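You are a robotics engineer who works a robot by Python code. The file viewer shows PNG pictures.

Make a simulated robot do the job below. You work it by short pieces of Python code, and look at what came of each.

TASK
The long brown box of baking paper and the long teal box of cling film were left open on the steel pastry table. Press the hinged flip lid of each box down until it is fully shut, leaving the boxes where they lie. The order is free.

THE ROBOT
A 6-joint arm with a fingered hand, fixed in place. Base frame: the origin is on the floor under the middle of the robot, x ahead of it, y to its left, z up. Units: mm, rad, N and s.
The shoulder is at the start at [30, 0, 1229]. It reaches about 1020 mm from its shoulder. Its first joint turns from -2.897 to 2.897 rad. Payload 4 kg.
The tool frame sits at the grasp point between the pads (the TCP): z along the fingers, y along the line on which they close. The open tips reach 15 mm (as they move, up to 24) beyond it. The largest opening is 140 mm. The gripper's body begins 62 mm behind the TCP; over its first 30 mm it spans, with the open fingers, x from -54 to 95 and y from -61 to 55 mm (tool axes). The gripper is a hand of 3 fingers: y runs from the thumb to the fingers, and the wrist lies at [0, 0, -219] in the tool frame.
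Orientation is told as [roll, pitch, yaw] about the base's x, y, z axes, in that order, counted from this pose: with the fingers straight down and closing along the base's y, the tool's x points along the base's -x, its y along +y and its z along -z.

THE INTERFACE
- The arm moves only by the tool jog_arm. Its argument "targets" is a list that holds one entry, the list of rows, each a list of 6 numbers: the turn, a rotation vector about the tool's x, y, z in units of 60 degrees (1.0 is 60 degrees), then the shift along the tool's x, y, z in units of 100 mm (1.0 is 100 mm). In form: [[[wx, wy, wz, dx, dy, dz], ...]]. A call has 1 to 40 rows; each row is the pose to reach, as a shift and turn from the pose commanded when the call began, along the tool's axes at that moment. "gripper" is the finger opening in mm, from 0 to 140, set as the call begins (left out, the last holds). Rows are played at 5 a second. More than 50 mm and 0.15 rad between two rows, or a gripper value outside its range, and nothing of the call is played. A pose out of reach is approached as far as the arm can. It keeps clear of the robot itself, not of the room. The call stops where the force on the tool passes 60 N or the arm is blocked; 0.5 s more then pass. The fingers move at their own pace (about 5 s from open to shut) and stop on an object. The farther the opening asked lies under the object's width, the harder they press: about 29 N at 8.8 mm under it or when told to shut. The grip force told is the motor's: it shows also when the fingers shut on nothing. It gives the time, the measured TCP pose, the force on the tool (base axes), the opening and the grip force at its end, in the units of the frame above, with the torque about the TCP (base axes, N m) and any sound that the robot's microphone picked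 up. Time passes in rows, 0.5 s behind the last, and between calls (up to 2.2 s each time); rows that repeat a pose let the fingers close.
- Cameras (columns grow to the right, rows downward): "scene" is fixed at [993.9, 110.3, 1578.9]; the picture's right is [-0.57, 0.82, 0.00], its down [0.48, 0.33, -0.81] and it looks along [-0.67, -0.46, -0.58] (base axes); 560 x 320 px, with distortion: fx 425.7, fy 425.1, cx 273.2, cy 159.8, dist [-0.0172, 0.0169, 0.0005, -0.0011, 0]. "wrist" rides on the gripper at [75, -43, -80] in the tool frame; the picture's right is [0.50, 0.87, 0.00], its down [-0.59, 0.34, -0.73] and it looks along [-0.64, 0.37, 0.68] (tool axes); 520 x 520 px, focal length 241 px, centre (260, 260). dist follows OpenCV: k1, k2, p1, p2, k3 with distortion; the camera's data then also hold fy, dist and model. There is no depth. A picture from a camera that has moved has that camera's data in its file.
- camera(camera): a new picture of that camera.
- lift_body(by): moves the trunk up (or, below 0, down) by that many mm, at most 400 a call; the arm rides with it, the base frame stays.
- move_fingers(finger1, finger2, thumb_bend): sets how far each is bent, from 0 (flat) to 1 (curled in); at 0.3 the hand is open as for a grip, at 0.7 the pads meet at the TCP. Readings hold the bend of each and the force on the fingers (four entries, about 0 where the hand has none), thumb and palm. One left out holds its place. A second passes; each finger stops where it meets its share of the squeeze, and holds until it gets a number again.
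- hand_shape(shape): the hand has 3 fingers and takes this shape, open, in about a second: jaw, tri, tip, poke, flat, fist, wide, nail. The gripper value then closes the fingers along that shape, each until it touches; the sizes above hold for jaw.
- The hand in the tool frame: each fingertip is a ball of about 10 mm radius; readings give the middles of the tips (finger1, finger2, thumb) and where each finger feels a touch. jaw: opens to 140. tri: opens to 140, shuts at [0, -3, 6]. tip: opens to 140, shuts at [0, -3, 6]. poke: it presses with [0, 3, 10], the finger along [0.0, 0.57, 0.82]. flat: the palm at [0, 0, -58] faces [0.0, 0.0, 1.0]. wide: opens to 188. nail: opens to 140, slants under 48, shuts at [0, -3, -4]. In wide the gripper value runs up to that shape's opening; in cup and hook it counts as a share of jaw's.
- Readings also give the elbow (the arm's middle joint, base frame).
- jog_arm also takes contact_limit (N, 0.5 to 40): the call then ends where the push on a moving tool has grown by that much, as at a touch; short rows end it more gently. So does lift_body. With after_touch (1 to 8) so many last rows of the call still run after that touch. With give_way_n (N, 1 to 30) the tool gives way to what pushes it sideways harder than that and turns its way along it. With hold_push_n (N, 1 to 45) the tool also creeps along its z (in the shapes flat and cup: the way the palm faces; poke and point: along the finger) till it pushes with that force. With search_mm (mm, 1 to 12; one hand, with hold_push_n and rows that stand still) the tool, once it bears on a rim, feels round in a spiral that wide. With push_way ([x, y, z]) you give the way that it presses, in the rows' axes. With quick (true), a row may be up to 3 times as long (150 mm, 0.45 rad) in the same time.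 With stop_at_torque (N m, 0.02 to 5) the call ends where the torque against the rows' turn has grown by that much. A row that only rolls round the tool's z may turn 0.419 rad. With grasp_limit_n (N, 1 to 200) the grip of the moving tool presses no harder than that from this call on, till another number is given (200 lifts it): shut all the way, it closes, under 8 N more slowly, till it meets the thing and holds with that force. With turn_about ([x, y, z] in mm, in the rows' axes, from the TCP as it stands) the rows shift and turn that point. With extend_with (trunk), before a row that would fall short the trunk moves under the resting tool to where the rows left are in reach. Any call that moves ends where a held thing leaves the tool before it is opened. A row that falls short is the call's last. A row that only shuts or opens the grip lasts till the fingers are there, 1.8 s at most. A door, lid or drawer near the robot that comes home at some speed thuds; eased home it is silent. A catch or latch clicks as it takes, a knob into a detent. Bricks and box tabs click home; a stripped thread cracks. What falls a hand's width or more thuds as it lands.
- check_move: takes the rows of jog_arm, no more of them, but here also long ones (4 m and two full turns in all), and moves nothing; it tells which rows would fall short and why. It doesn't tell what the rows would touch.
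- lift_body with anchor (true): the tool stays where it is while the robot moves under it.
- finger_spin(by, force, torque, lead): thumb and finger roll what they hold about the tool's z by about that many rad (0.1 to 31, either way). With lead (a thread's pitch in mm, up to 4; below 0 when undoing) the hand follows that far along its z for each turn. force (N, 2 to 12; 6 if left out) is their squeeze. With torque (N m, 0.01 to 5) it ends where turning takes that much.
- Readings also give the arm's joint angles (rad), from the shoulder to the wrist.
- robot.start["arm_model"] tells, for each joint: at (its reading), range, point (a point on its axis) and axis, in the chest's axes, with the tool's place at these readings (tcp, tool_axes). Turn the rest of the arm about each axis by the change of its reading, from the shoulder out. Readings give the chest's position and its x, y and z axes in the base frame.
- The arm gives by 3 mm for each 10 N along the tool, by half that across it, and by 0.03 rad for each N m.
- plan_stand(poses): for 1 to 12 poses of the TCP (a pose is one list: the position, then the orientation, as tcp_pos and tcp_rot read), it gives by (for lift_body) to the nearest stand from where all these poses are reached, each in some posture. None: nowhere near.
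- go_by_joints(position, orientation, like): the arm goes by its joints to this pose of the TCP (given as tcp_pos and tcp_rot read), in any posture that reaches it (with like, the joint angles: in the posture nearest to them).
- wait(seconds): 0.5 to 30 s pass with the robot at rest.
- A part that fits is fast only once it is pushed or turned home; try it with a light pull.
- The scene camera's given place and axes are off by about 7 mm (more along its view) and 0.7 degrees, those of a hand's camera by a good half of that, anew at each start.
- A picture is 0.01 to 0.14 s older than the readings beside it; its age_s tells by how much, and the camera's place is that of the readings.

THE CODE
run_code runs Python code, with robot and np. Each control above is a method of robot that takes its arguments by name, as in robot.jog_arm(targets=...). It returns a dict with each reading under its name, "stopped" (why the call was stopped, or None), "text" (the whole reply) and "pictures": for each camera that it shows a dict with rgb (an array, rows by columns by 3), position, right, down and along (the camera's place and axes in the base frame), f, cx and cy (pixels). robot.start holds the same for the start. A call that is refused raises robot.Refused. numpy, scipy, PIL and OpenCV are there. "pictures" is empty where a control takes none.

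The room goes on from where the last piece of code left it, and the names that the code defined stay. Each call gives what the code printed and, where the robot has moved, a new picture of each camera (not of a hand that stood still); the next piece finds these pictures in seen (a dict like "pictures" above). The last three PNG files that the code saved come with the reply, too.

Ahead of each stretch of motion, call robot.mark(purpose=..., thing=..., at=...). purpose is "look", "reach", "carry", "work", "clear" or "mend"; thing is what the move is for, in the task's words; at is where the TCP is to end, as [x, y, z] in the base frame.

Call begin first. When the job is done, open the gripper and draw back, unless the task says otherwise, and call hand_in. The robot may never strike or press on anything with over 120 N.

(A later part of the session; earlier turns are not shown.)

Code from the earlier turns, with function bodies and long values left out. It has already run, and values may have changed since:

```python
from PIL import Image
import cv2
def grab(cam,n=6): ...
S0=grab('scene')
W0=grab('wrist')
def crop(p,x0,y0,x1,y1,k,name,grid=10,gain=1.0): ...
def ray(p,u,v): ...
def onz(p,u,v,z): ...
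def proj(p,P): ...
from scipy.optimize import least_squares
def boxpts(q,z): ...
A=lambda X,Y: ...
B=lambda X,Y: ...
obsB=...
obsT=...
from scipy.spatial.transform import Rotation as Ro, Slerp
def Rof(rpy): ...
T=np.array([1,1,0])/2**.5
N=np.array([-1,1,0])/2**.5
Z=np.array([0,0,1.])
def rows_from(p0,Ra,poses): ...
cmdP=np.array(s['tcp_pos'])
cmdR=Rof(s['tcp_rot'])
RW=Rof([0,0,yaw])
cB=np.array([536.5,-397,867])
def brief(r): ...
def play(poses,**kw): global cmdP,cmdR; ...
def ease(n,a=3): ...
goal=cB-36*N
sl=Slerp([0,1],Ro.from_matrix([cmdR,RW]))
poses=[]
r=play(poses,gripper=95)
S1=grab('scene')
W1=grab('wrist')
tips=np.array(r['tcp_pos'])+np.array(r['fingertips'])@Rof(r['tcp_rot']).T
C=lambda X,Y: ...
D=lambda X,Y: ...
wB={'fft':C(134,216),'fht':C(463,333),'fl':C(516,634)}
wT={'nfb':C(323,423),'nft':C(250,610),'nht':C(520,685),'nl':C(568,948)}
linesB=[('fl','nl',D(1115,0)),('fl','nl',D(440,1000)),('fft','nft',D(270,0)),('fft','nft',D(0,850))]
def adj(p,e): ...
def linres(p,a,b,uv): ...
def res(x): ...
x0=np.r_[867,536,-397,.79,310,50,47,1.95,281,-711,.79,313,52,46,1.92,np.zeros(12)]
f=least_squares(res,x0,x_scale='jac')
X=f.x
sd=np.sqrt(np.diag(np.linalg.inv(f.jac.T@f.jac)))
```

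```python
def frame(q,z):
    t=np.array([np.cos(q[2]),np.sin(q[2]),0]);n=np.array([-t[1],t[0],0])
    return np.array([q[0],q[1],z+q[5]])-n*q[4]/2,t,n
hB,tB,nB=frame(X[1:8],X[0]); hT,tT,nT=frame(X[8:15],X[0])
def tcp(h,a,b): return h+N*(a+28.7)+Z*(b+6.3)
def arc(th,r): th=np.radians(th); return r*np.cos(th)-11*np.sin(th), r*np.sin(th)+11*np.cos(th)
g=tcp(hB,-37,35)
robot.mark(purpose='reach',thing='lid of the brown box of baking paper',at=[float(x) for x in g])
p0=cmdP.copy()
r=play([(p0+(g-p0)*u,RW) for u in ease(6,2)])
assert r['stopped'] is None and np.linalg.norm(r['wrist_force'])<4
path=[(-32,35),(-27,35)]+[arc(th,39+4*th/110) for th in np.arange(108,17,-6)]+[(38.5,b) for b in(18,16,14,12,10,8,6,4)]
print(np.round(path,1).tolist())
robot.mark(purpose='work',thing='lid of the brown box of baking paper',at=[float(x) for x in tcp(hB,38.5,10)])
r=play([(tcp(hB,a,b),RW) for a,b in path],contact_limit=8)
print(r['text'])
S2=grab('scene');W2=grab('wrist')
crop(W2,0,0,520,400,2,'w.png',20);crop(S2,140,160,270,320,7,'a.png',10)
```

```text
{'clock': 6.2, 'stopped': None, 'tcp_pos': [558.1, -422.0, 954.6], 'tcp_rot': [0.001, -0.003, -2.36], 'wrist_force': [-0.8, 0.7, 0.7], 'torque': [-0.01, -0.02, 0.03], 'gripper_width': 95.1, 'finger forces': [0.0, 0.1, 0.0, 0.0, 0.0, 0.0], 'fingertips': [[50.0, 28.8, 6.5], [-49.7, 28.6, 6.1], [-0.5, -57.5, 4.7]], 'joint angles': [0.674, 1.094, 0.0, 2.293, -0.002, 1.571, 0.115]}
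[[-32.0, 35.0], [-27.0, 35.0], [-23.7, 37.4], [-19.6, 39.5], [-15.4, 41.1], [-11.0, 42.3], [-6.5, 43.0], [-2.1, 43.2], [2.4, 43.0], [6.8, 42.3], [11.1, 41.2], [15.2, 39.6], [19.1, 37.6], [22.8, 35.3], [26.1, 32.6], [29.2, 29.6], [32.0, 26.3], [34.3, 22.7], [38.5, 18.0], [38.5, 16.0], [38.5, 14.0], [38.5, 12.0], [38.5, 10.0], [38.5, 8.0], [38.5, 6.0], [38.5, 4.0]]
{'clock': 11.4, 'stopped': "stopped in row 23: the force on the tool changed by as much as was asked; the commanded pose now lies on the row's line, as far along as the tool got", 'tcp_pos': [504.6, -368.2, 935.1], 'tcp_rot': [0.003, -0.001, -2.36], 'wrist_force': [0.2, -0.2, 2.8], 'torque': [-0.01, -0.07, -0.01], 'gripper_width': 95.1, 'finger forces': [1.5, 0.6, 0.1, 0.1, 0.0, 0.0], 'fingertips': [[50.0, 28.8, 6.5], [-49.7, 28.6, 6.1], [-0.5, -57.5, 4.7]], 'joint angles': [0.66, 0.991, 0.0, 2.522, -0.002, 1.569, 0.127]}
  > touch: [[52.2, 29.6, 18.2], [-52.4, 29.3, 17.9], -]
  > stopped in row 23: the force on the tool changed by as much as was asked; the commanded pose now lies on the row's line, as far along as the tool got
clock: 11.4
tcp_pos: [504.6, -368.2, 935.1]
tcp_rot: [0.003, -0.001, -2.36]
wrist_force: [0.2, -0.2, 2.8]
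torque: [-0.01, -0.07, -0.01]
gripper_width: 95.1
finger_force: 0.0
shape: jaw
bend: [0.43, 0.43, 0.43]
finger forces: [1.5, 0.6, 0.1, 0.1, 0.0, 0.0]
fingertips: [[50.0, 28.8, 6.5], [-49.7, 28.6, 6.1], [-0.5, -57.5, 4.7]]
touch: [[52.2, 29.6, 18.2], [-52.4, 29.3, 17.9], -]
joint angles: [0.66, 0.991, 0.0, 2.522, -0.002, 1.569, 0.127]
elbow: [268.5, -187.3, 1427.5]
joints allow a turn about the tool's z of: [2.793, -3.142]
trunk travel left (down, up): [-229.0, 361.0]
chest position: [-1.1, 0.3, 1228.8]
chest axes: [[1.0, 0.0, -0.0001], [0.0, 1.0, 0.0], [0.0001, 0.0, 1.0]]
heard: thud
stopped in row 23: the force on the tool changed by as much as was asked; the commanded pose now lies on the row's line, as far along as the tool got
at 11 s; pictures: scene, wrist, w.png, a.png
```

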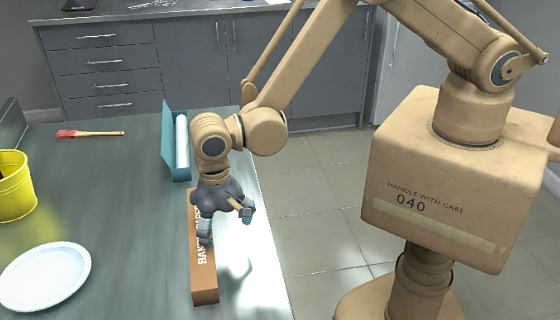

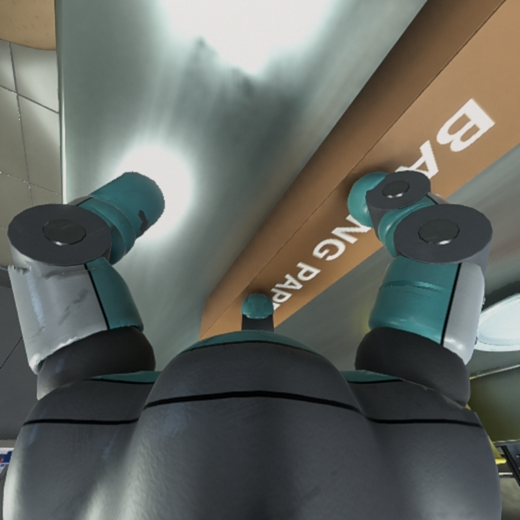

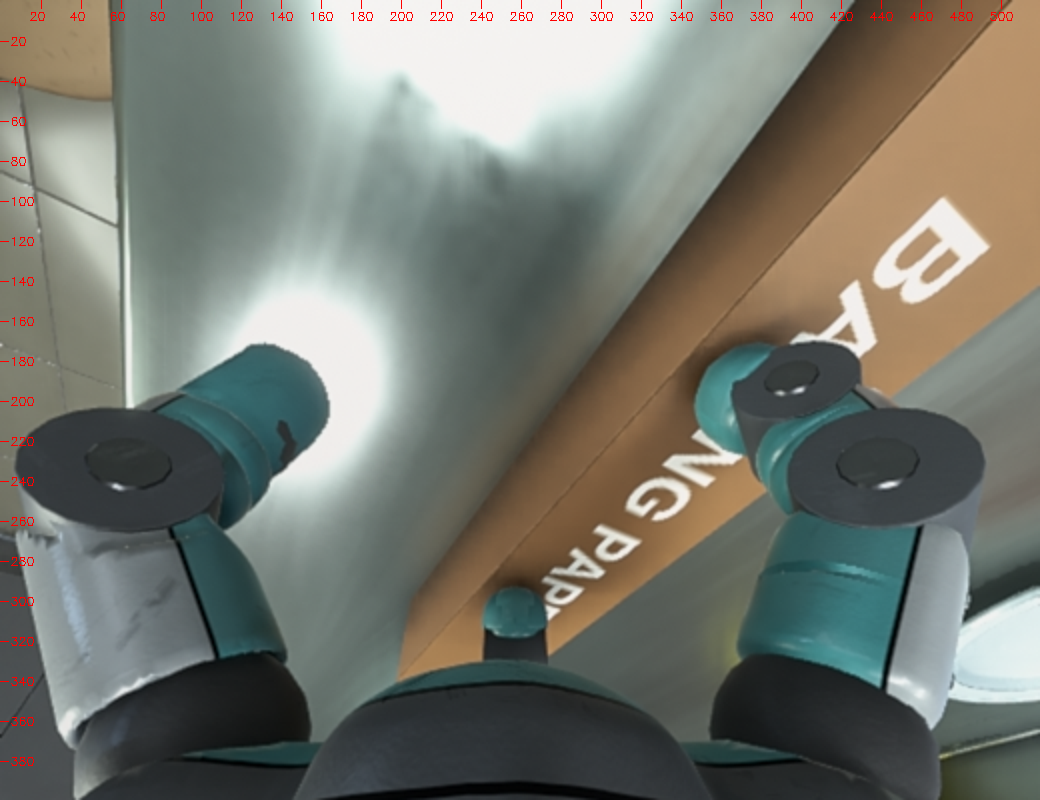

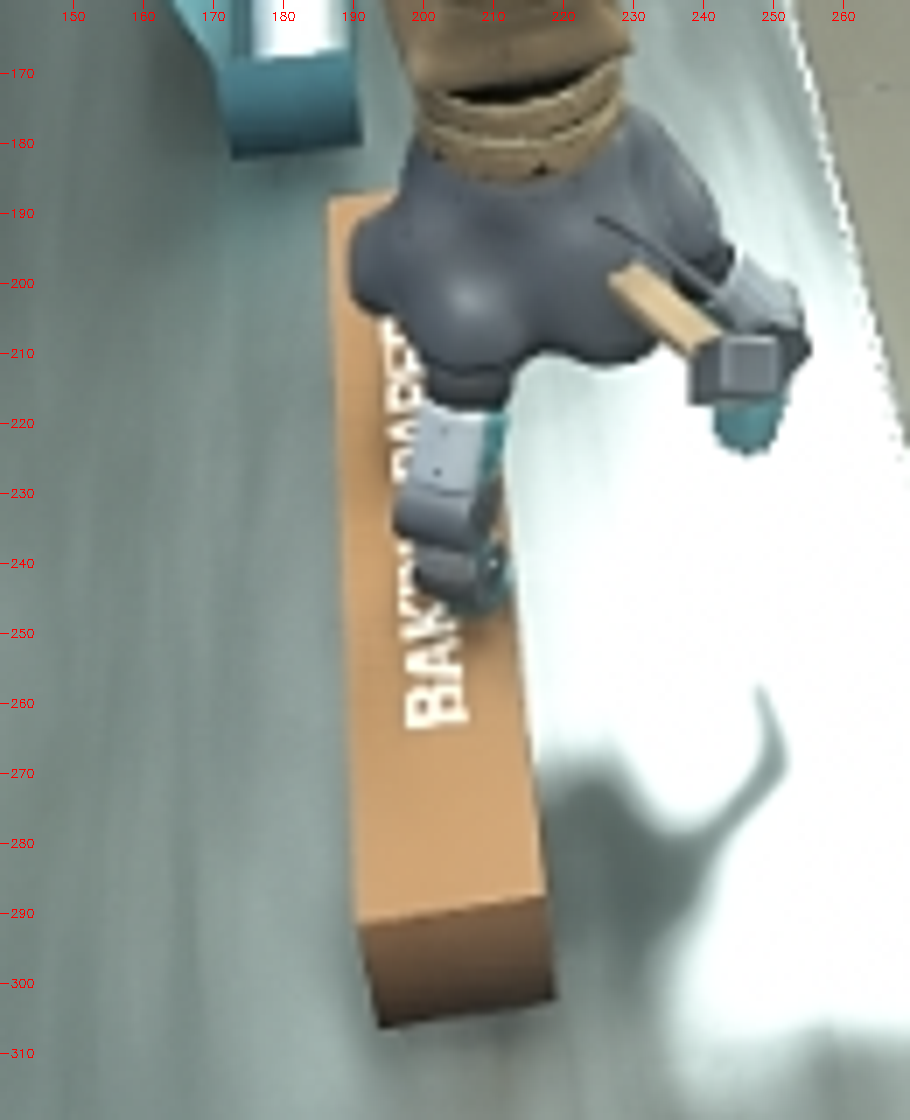

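```python
p0=cmdP.copy(); g=p0+Z*50-T*45
robot.mark(purpose='clear',thing='lid of the brown box of baking paper',at=[float(x) for x in g])
r=play([(p0+Z*dz-T*dt,RW) for dz,dt in((8,0),(22,5),(37,20),(50,45))])
S3=grab('scene');W3=grab('wrist')
crop(W3,130,0,520,400,3,'w.png',20);crop(S3,140,160,270,320,7,'a.png',10)
for dt in (0,15,30):
  for a,b in((-39,115),(-39,80),(-39,37)):
    print(dt,a,b,robot.check_move(targets=rows_from(cmdP,cmdR,[(tcp(hT,a,b)+T*dt,RW)]))['text'].splitlines()[0])
```

```text
{'clock': 12.6, 'stopped': None, 'tcp_pos': [471.3, -400.5, 984.9], 'tcp_rot': [0.001, -0.001, -2.358], 'wrist_force': [-0.8, 0.4, 0.0], 'torque': [0.02, -0.04, -0.01], 'gripper_width': 95.5, 'finger forces': [0.0, 0.0, 0.1, 0.1, 0.0, 0.0], 'fingertips': [[50.0, 28.8, 6.5], [-49.7, 28.6, 6.1], [-0.5, -57.5, 4.7]], 'joint angles': [0.735, 0.878, 0.0, 2.442, 0.0, 1.571, 0.052]}
0 -39 115 every row is in reach
0 -39 80 every row is in reach
0 -39 37 every row is in reach
15 -39 115 every row is in reach
15 -39 80 every row is in reach
15 -39 37 every row is in reach
30 -39 115 every row is in reach
30 -39 80 every row is in reach
30 -39 37 every row is in reach
at 13 s; pictures: scene, wrist, w.png, a.png
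```

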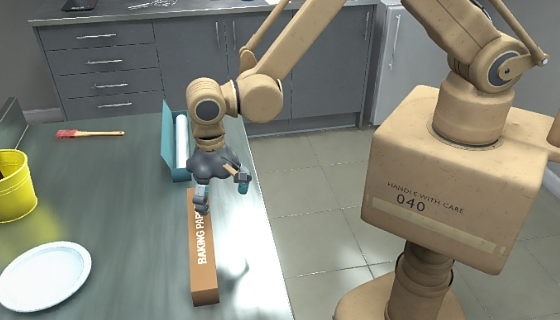

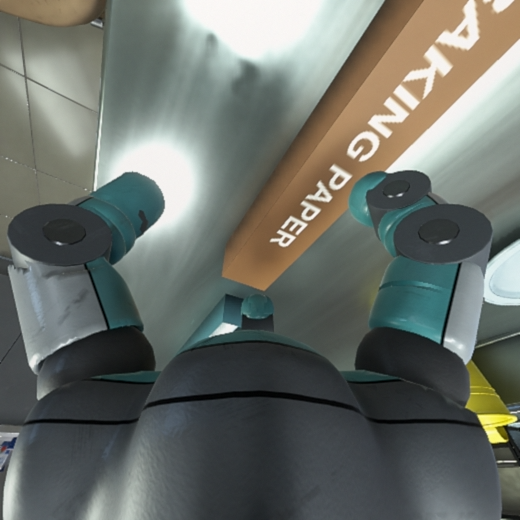

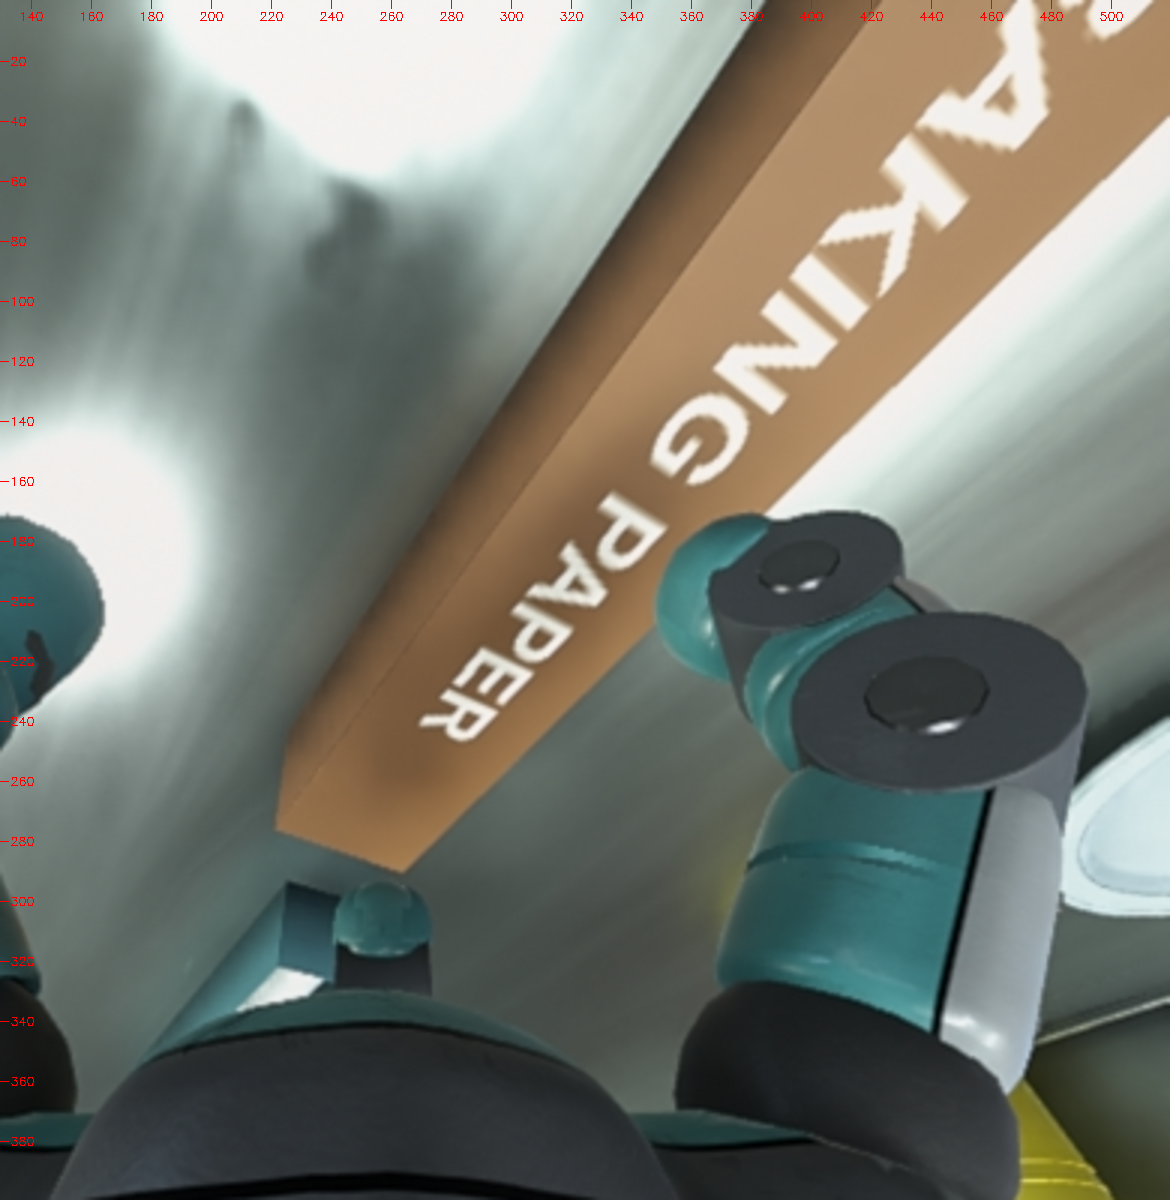

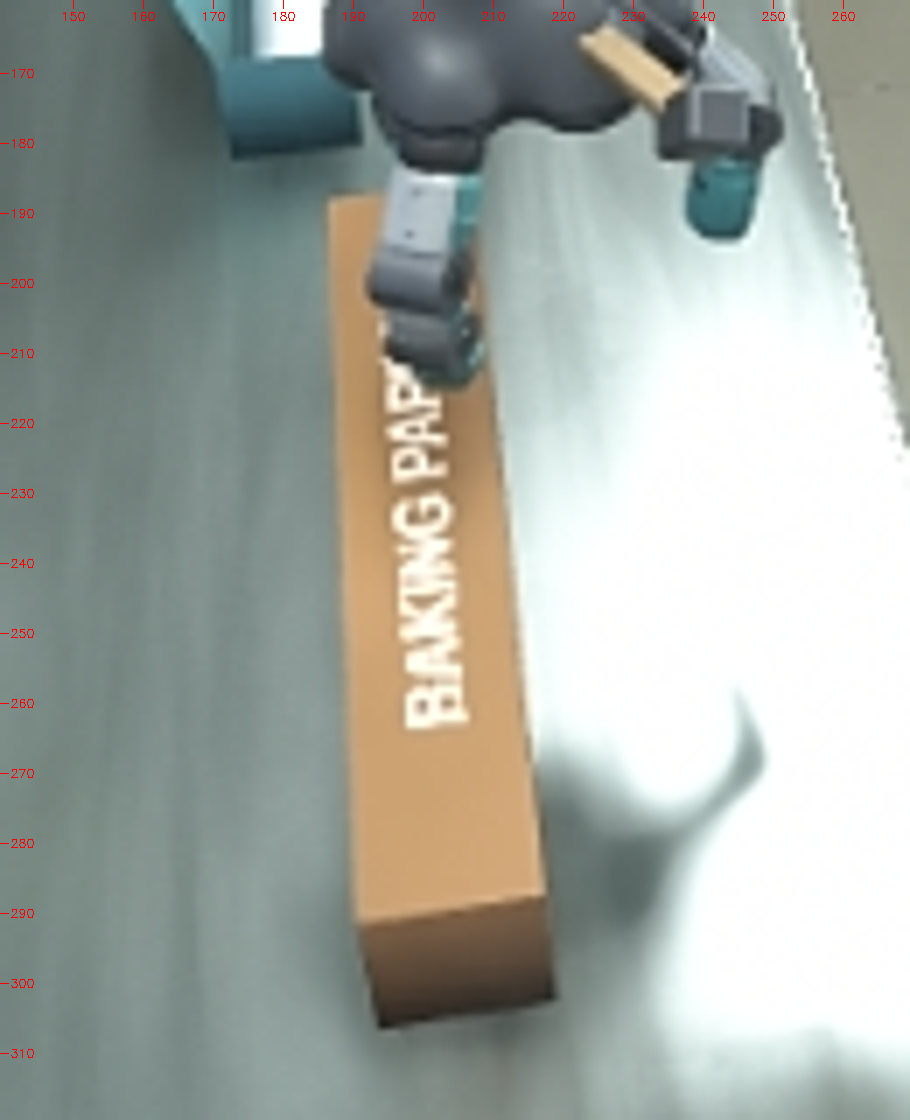

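```python
E=lambda X,Y:(130+X/3-.5,Y/3-.5)
def res2(x):
    z=x[0];b=boxpts(x[1:8],z);t=boxpts(x[8:15],z);W=adj(W3,x[21:27])
    o=list(res(x))+[(z+x[6]-915.7)/.8]
    for P,v in((b['fft']+1.3*Z,E(274,829)),(b['fht']+1.3*Z,E(403,874)),(t['nfb'],E(288,881)),(t['nft'],E(277,959))): o+=list((proj(W,P)[0]-v)/1.)
    return np.array(o)
f=least_squares(res2,X,x_scale='jac'); X2=f.x
print(X2[0],X2[1:8],X2[8:15],f.fun[-9:].round(1),sep='\n')
hT2,_,_=frame(X2[8:15],X2[0]); print(hT,hT2,(hT2-hT)@N)
assert abs((hT2-hT)@N)<6
hT=hT2+T*5
from scipy.interpolate import PchipInterpolator
d=cmdP-tcp(hT,0,0); k=np.array([[d@T,d@N,d[2]],[250,40,90],[110,-18,92],[30,-39,76],[4,-39,55],[0,-38,36]])
sL=np.r_[0,np.cumsum(np.linalg.norm(np.diff(k,axis=0),axis=1))]; sp=PchipInterpolator(sL/sL[-1],k)
pts=sp(ease(15,3)); print(pts.round())
poses=[(tcp(hT,a,b)+T*t_,RW) for t_,a,b in pts]
c=robot.check_move(targets=rows_from(cmdP,cmdR,poses))['text'];print(c); assert c.startswith('every')
robot.mark(purpose='reach',thing='lid of the teal box of cling film',at=[float(x) for x in poses[-1][0]])
r=play(poses)
S4=grab('scene');W4=grab('wrist')
im=W4['rgb'].copy();P=boxpts(X2[8:15],X2[0]);Wc=adj(W4,X2[21:27])
for a,b in(('fl','nl'),('fft','nft'),('fht','nht')):
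    for u in np.linspace(0,.75,16):
        q=proj(Wc,P[a]+(P[b]-P[a])*u)[0]; cv2.circle(im,(int(round(q[0])),int(round(q[1]))),1,(255,0,0),-1)
crop(im,0,0,520,420,2,'w.png',20)
```

```text
868.4387471856282
[ 536.152 -395.501    0.783  309.549   49.982   47.314    1.928]
[ 278.935 -708.629    0.784  313.283   51.44    45.149    1.913]
[ 0.1 -0.3 -0.3 -0.1 -0.4 -1.2 -0.5 -1.1  2.1]
[ 293.363 -731.498  911.188] [ 297.1   -726.837  913.588] 0.6533121956737036
[[343.  75.  68.]
 [328.  70.  73.]
 [305.  61.  80.]
 [275.  50.  87.]
 [244.  38.  90.]
 [214.  25.  91.]
 [183.  11.  91.]
 [153.  -2.  92.]
 [122. -14.  92.]
 [ 90. -25.  91.]
 [ 57. -35.  85.]
 [ 27. -39.  75.]
 [  6. -39.  59.]
 [  1. -39.  45.]
 [  0. -38.  36.]]
every row is in reach
fingertips at the last pose, as now bent (base frame): [[362.0, -715.0, 950.0], [292.0, -786.0, 950.0], [265.0, -689.0, 951.0]]
{'clock': 16.0, 'stopped': None, 'tcp_pos': [306.3, -730.5, 955.5], 'tcp_rot': [0.001, -0.003, -2.36], 'wrist_force': [-0.5, 0.7, 0.5], 'torque': [0.0, 0.0, 0.02], 'gripper_width': 95.7, 'finger forces': [0.0, 0.1, 0.0, 0.0, 0.0, 0.1], 'fingertips': [[50.0, 28.8, 6.5], [-49.7, 28.6, 6.1], [-0.5, -57.5, 4.7]], 'joint angles': [1.208, 1.435, 0.0, 1.881, -0.002, 1.571, -0.421]}
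at 16 s; pictures: scene, wrist, w.png
```

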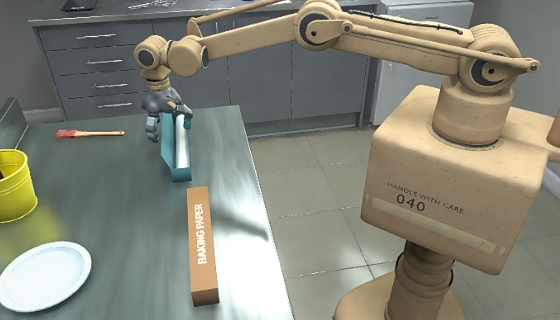

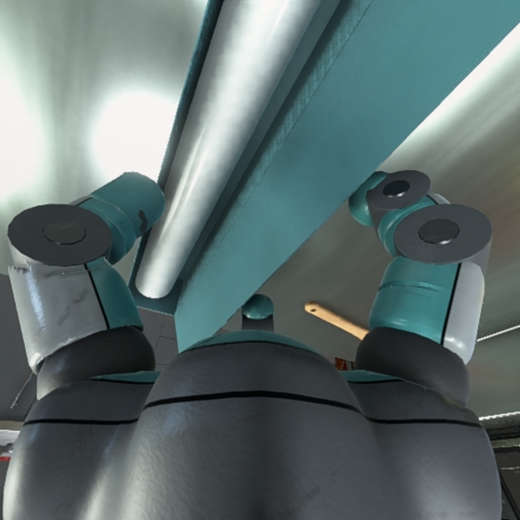

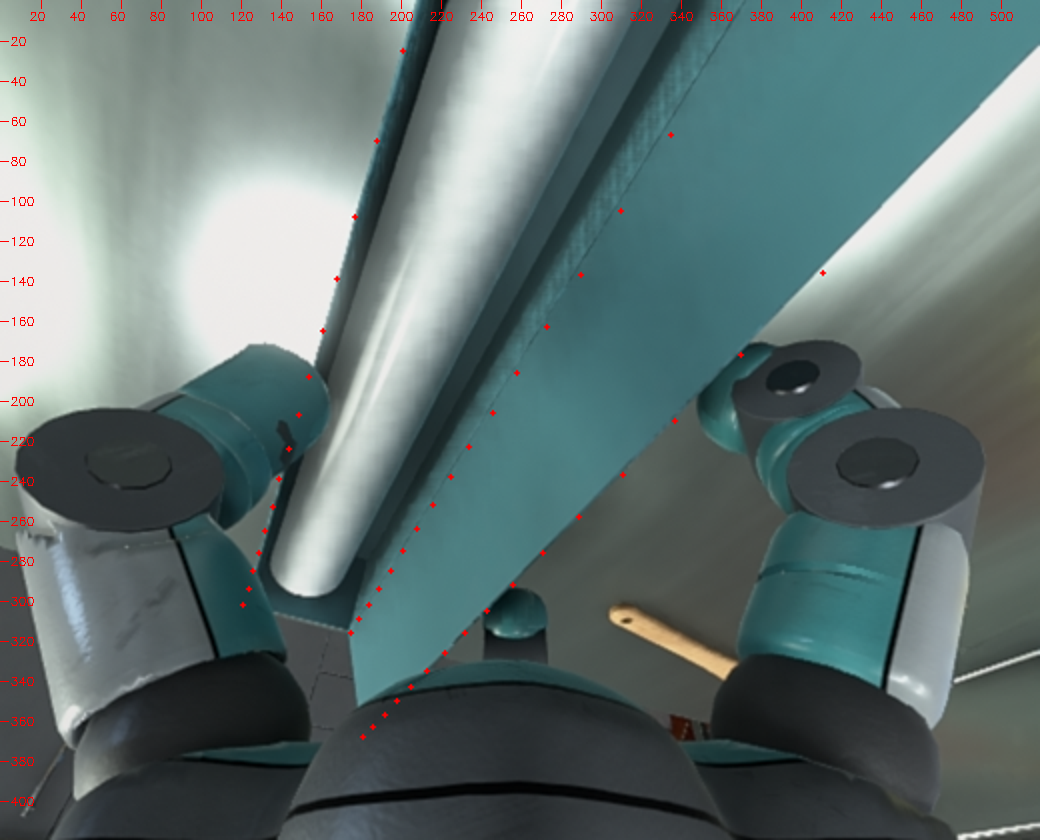

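```python
def arc(th,r): th=np.radians(th); return r*np.cos(th)-13*np.sin(th), r*np.sin(th)+13*np.cos(th)
path=[(-33.5,36),(-29,36.5)]+[arc(th,40+3*th/110) for th in np.arange(106,11,-6)]+[(38,19),(39,17)]+[(39.3,b) for b in(15.5,14,12.5,11,9.5,8,6.5)]
print(np.round(path,1).tolist())
robot.mark(purpose='work',thing='lid of the teal box of cling film',at=[float(x) for x in tcp(hT,39.3,13)])
r=play([(tcp(hT,a,b),RW) for a,b in path],contact_limit=8)
print(r['text'])
S5=grab('scene');W5=grab('wrist')
crop(W5,130,0,520,400,3,'w.png',20);crop(S5,140,80,240,200,8,'a.png',10)
```

```text
[[-33.5, 36.0], [-29.0, 36.5], [-24.3, 37.6], [-20.2, 39.8], [-15.9, 41.6], [-11.5, 42.8], [-7.0, 43.6], [-2.4, 44.0], [2.1, 43.8], [6.6, 43.2], [11.0, 42.2], [15.3, 40.6], [19.3, 38.7], [23.1, 36.4], [26.7, 33.7], [29.9, 30.6], [32.8, 27.3], [35.3, 23.6], [38.0, 19.0], [39.0, 17.0], [39.3, 15.5], [39.3, 14.0], [39.3, 12.5], [39.3, 11.0], [39.3, 9.5], [39.3, 8.0], [39.3, 6.5]]
{'clock': 21.5, 'stopped': "stopped in row 25: the force on the tool changed by as much as was asked; the commanded pose now lies on the row's line, as far along as the tool got", 'tcp_pos': [251.4, -675.5, 935.0], 'tcp_rot': [0.008, -0.001, -2.36], 'wrist_force': [-0.6, -0.4, 1.7], 'torque': [-0.02, -0.04, 0.03], 'gripper_width': 95.4, 'finger forces': [1.1, 0.9, 0.0, 0.1, 0.1, 0.1], 'fingertips': [[50.0, 28.8, 6.5], [-49.7, 28.6, 6.1], [-0.5, -57.5, 4.7]], 'joint angles': [1.255, 1.215, 0.0, 2.215, 0.003, 1.564, -0.466]}
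  > touch: [[53.4, 27.6, 17.7], [-54.0, 27.4, 18.8], -]
  > stopped in row 25: the force on the tool changed by as much as was asked; the commanded pose now lies on the row's line, as far along as the tool got
clock: 21.5
tcp_pos: [251.4, -675.5, 935.0]
tcp_rot: [0.008, -0.001, -2.36]
wrist_force: [-0.6, -0.4, 1.7]
torque: [-0.02, -0.04, 0.03]
gripper_width: 95.4
finger_force: 0.0
shape: jaw
bend: [0.43, 0.43, 0.43]
finger forces: [1.1, 0.9, 0.0, 0.1, 0.1, 0.1]
fingertips: [[50.0, 28.8, 6.5], [-49.7, 28.6, 6.1], [-0.5, -57.5, 4.7]]
touch: [[53.4, 27.6, 17.7], [-54.0, 27.4, 18.8], -]
joint angles: [1.255, 1.215, 0.0, 2.215, 0.003, 1.564, -0.466]
elbow: [137.3, -325.2, 1356.3]
joints allow a turn about the tool's z of: [3.491, -2.443]
trunk travel left (down, up): [-229.0, 361.0]
chest position: [-1.2, 0.1, 1228.8]
chest axes: [[1.0, 0.0, -0.0001], [0.0, 1.0, 0.0001], [0.0001, -0.0001, 1.0]]
heard: thud
stopped in row 25: the force on the tool changed by as much as was asked; the commanded pose now lies on the row's line, as far along as the tool got
at 21 s; pictures: scene, wrist, w.png, a.png
```

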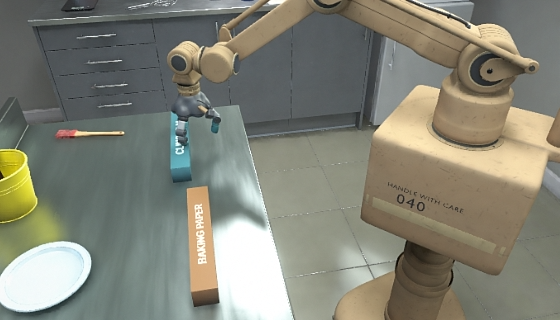

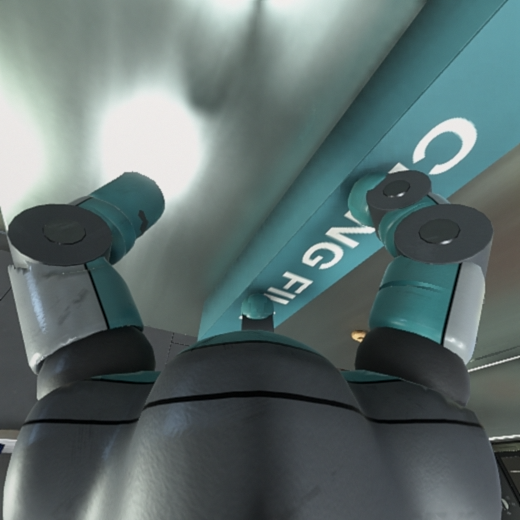

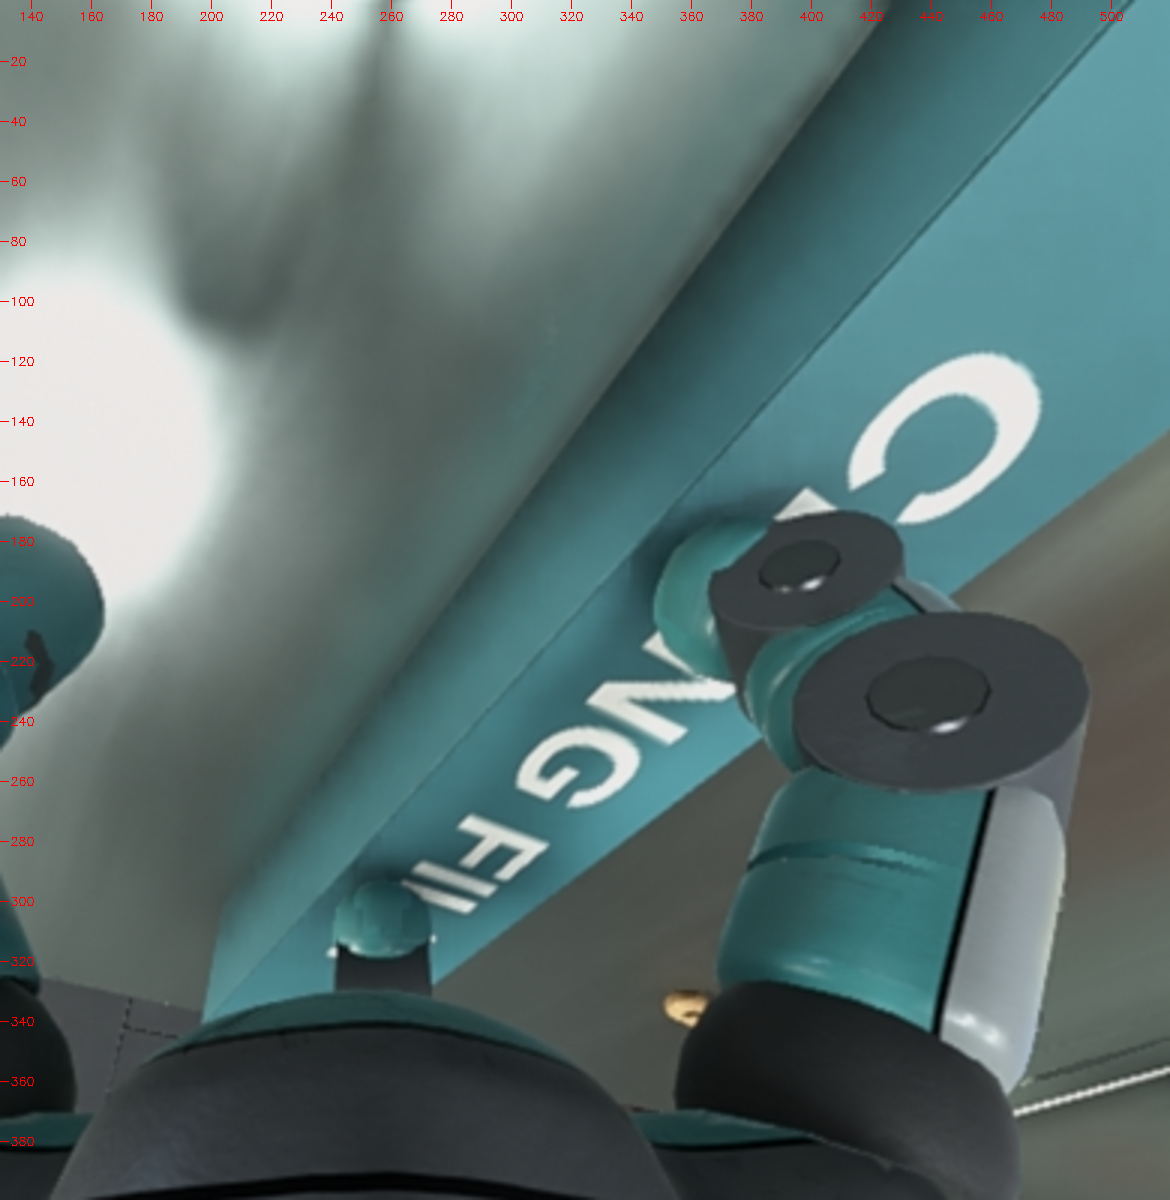

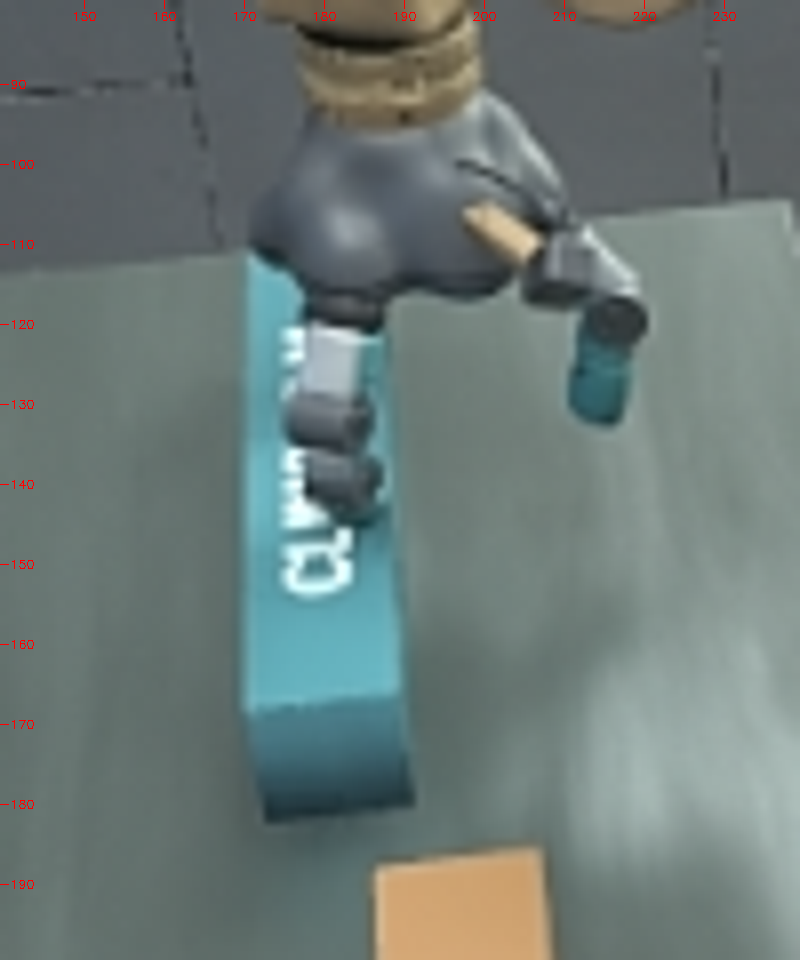

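```python
p0=cmdP.copy()
poses=[(p0+Z*dz+N*dn,RW) for dz,dn in((12,0),(34,5),(62,20),(90,44),(112,72),(126,96),(132,108))]
robot.mark(purpose='clear',thing='lid of the teal box of cling film',at=[float(x) for x in poses[-1][0]])
r=play(poses,gripper=140)
print([l for l in r['text'].splitlines() if 'heard' in l])
S6=grab('scene');W6=grab('wrist')
crop(W6,220,0,520,330,4,'w.png',20)
a=crop(S0,150,90,240,315,5,'a.png',0);b=crop(S5,150,90,240,315,5,'a.png',0);c=crop(S6,150,90,240,315,5,'a.png',0)
Image.fromarray(np.hstack([a,b,c])).save('a.png')
```

```text
{'clock': 23.2, 'stopped': None, 'tcp_pos': [173.8, -597.5, 1065.4], 'tcp_rot': [0.003, 0.0, -2.356], 'wrist_force': [0.5, 0.7, -0.2], 'torque': [0.01, 0.0, 0.03], 'gripper_width': 139.9, 'finger forces': [0.0, 0.1, 0.0, 0.0, 0.1, 0.0], 'fingertips': [[69.8, 39.6, 6.1], [-69.9, 40.2, 5.5], [0.4, -80.2, 5.5]], 'joint angles': [1.333, 0.761, 0.0, 2.236, 0.0, 1.569, -0.546]}
[]
at 23 s; pictures: scene, wrist, w.png, a.png
```

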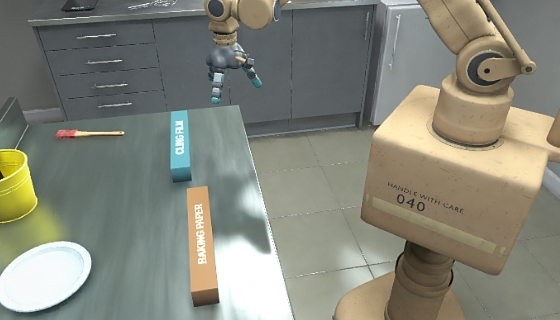

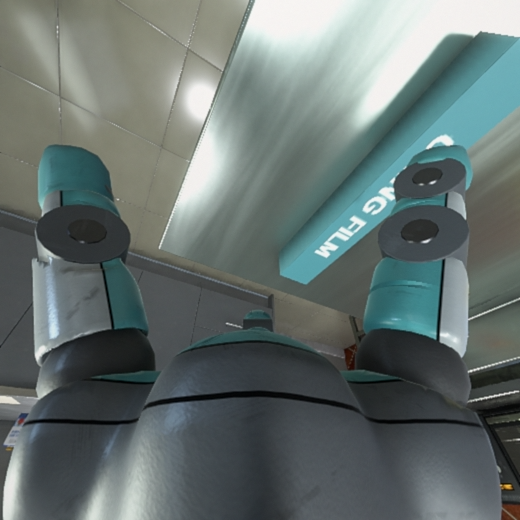

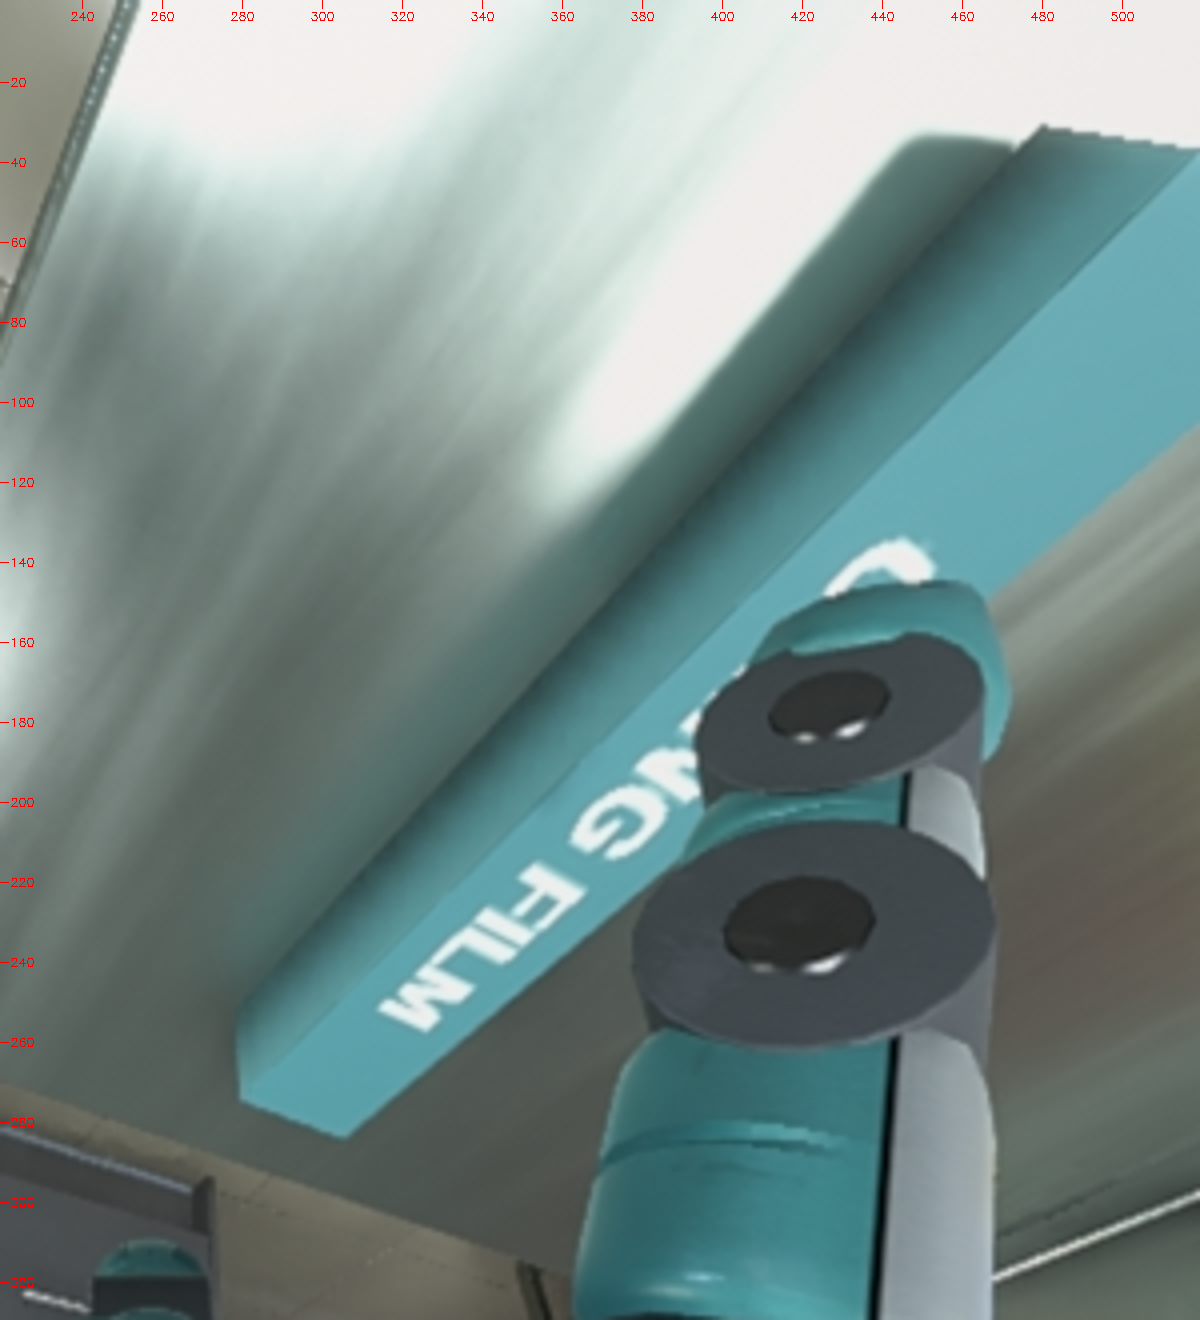

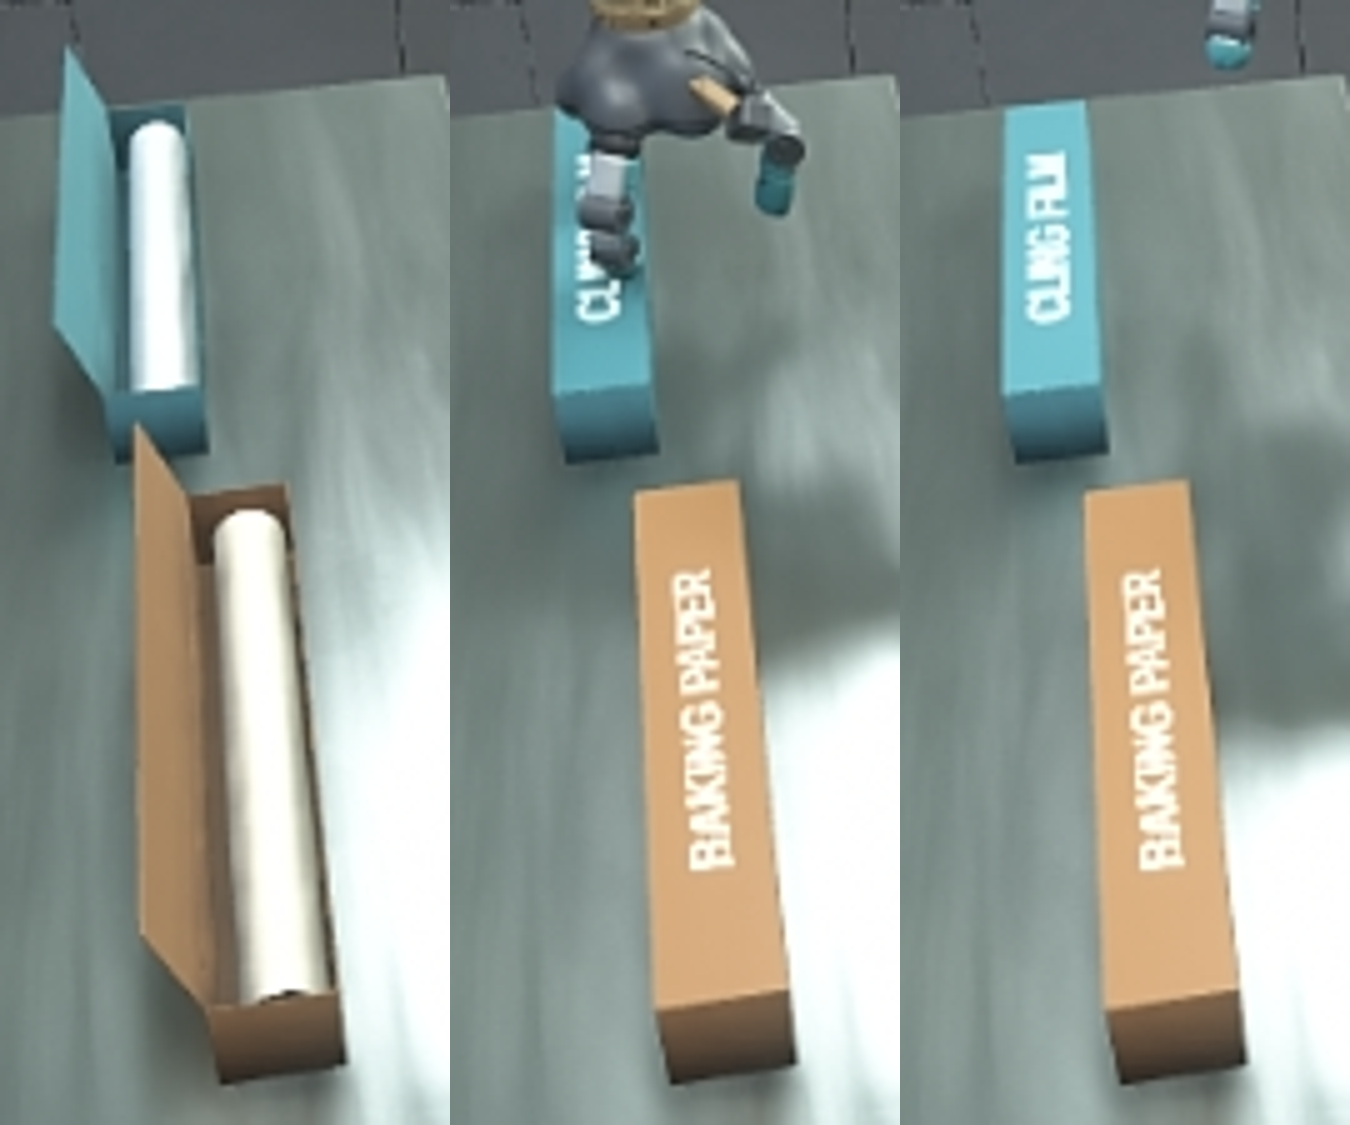

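Request:
hand_in()

```text
Handed in.
```

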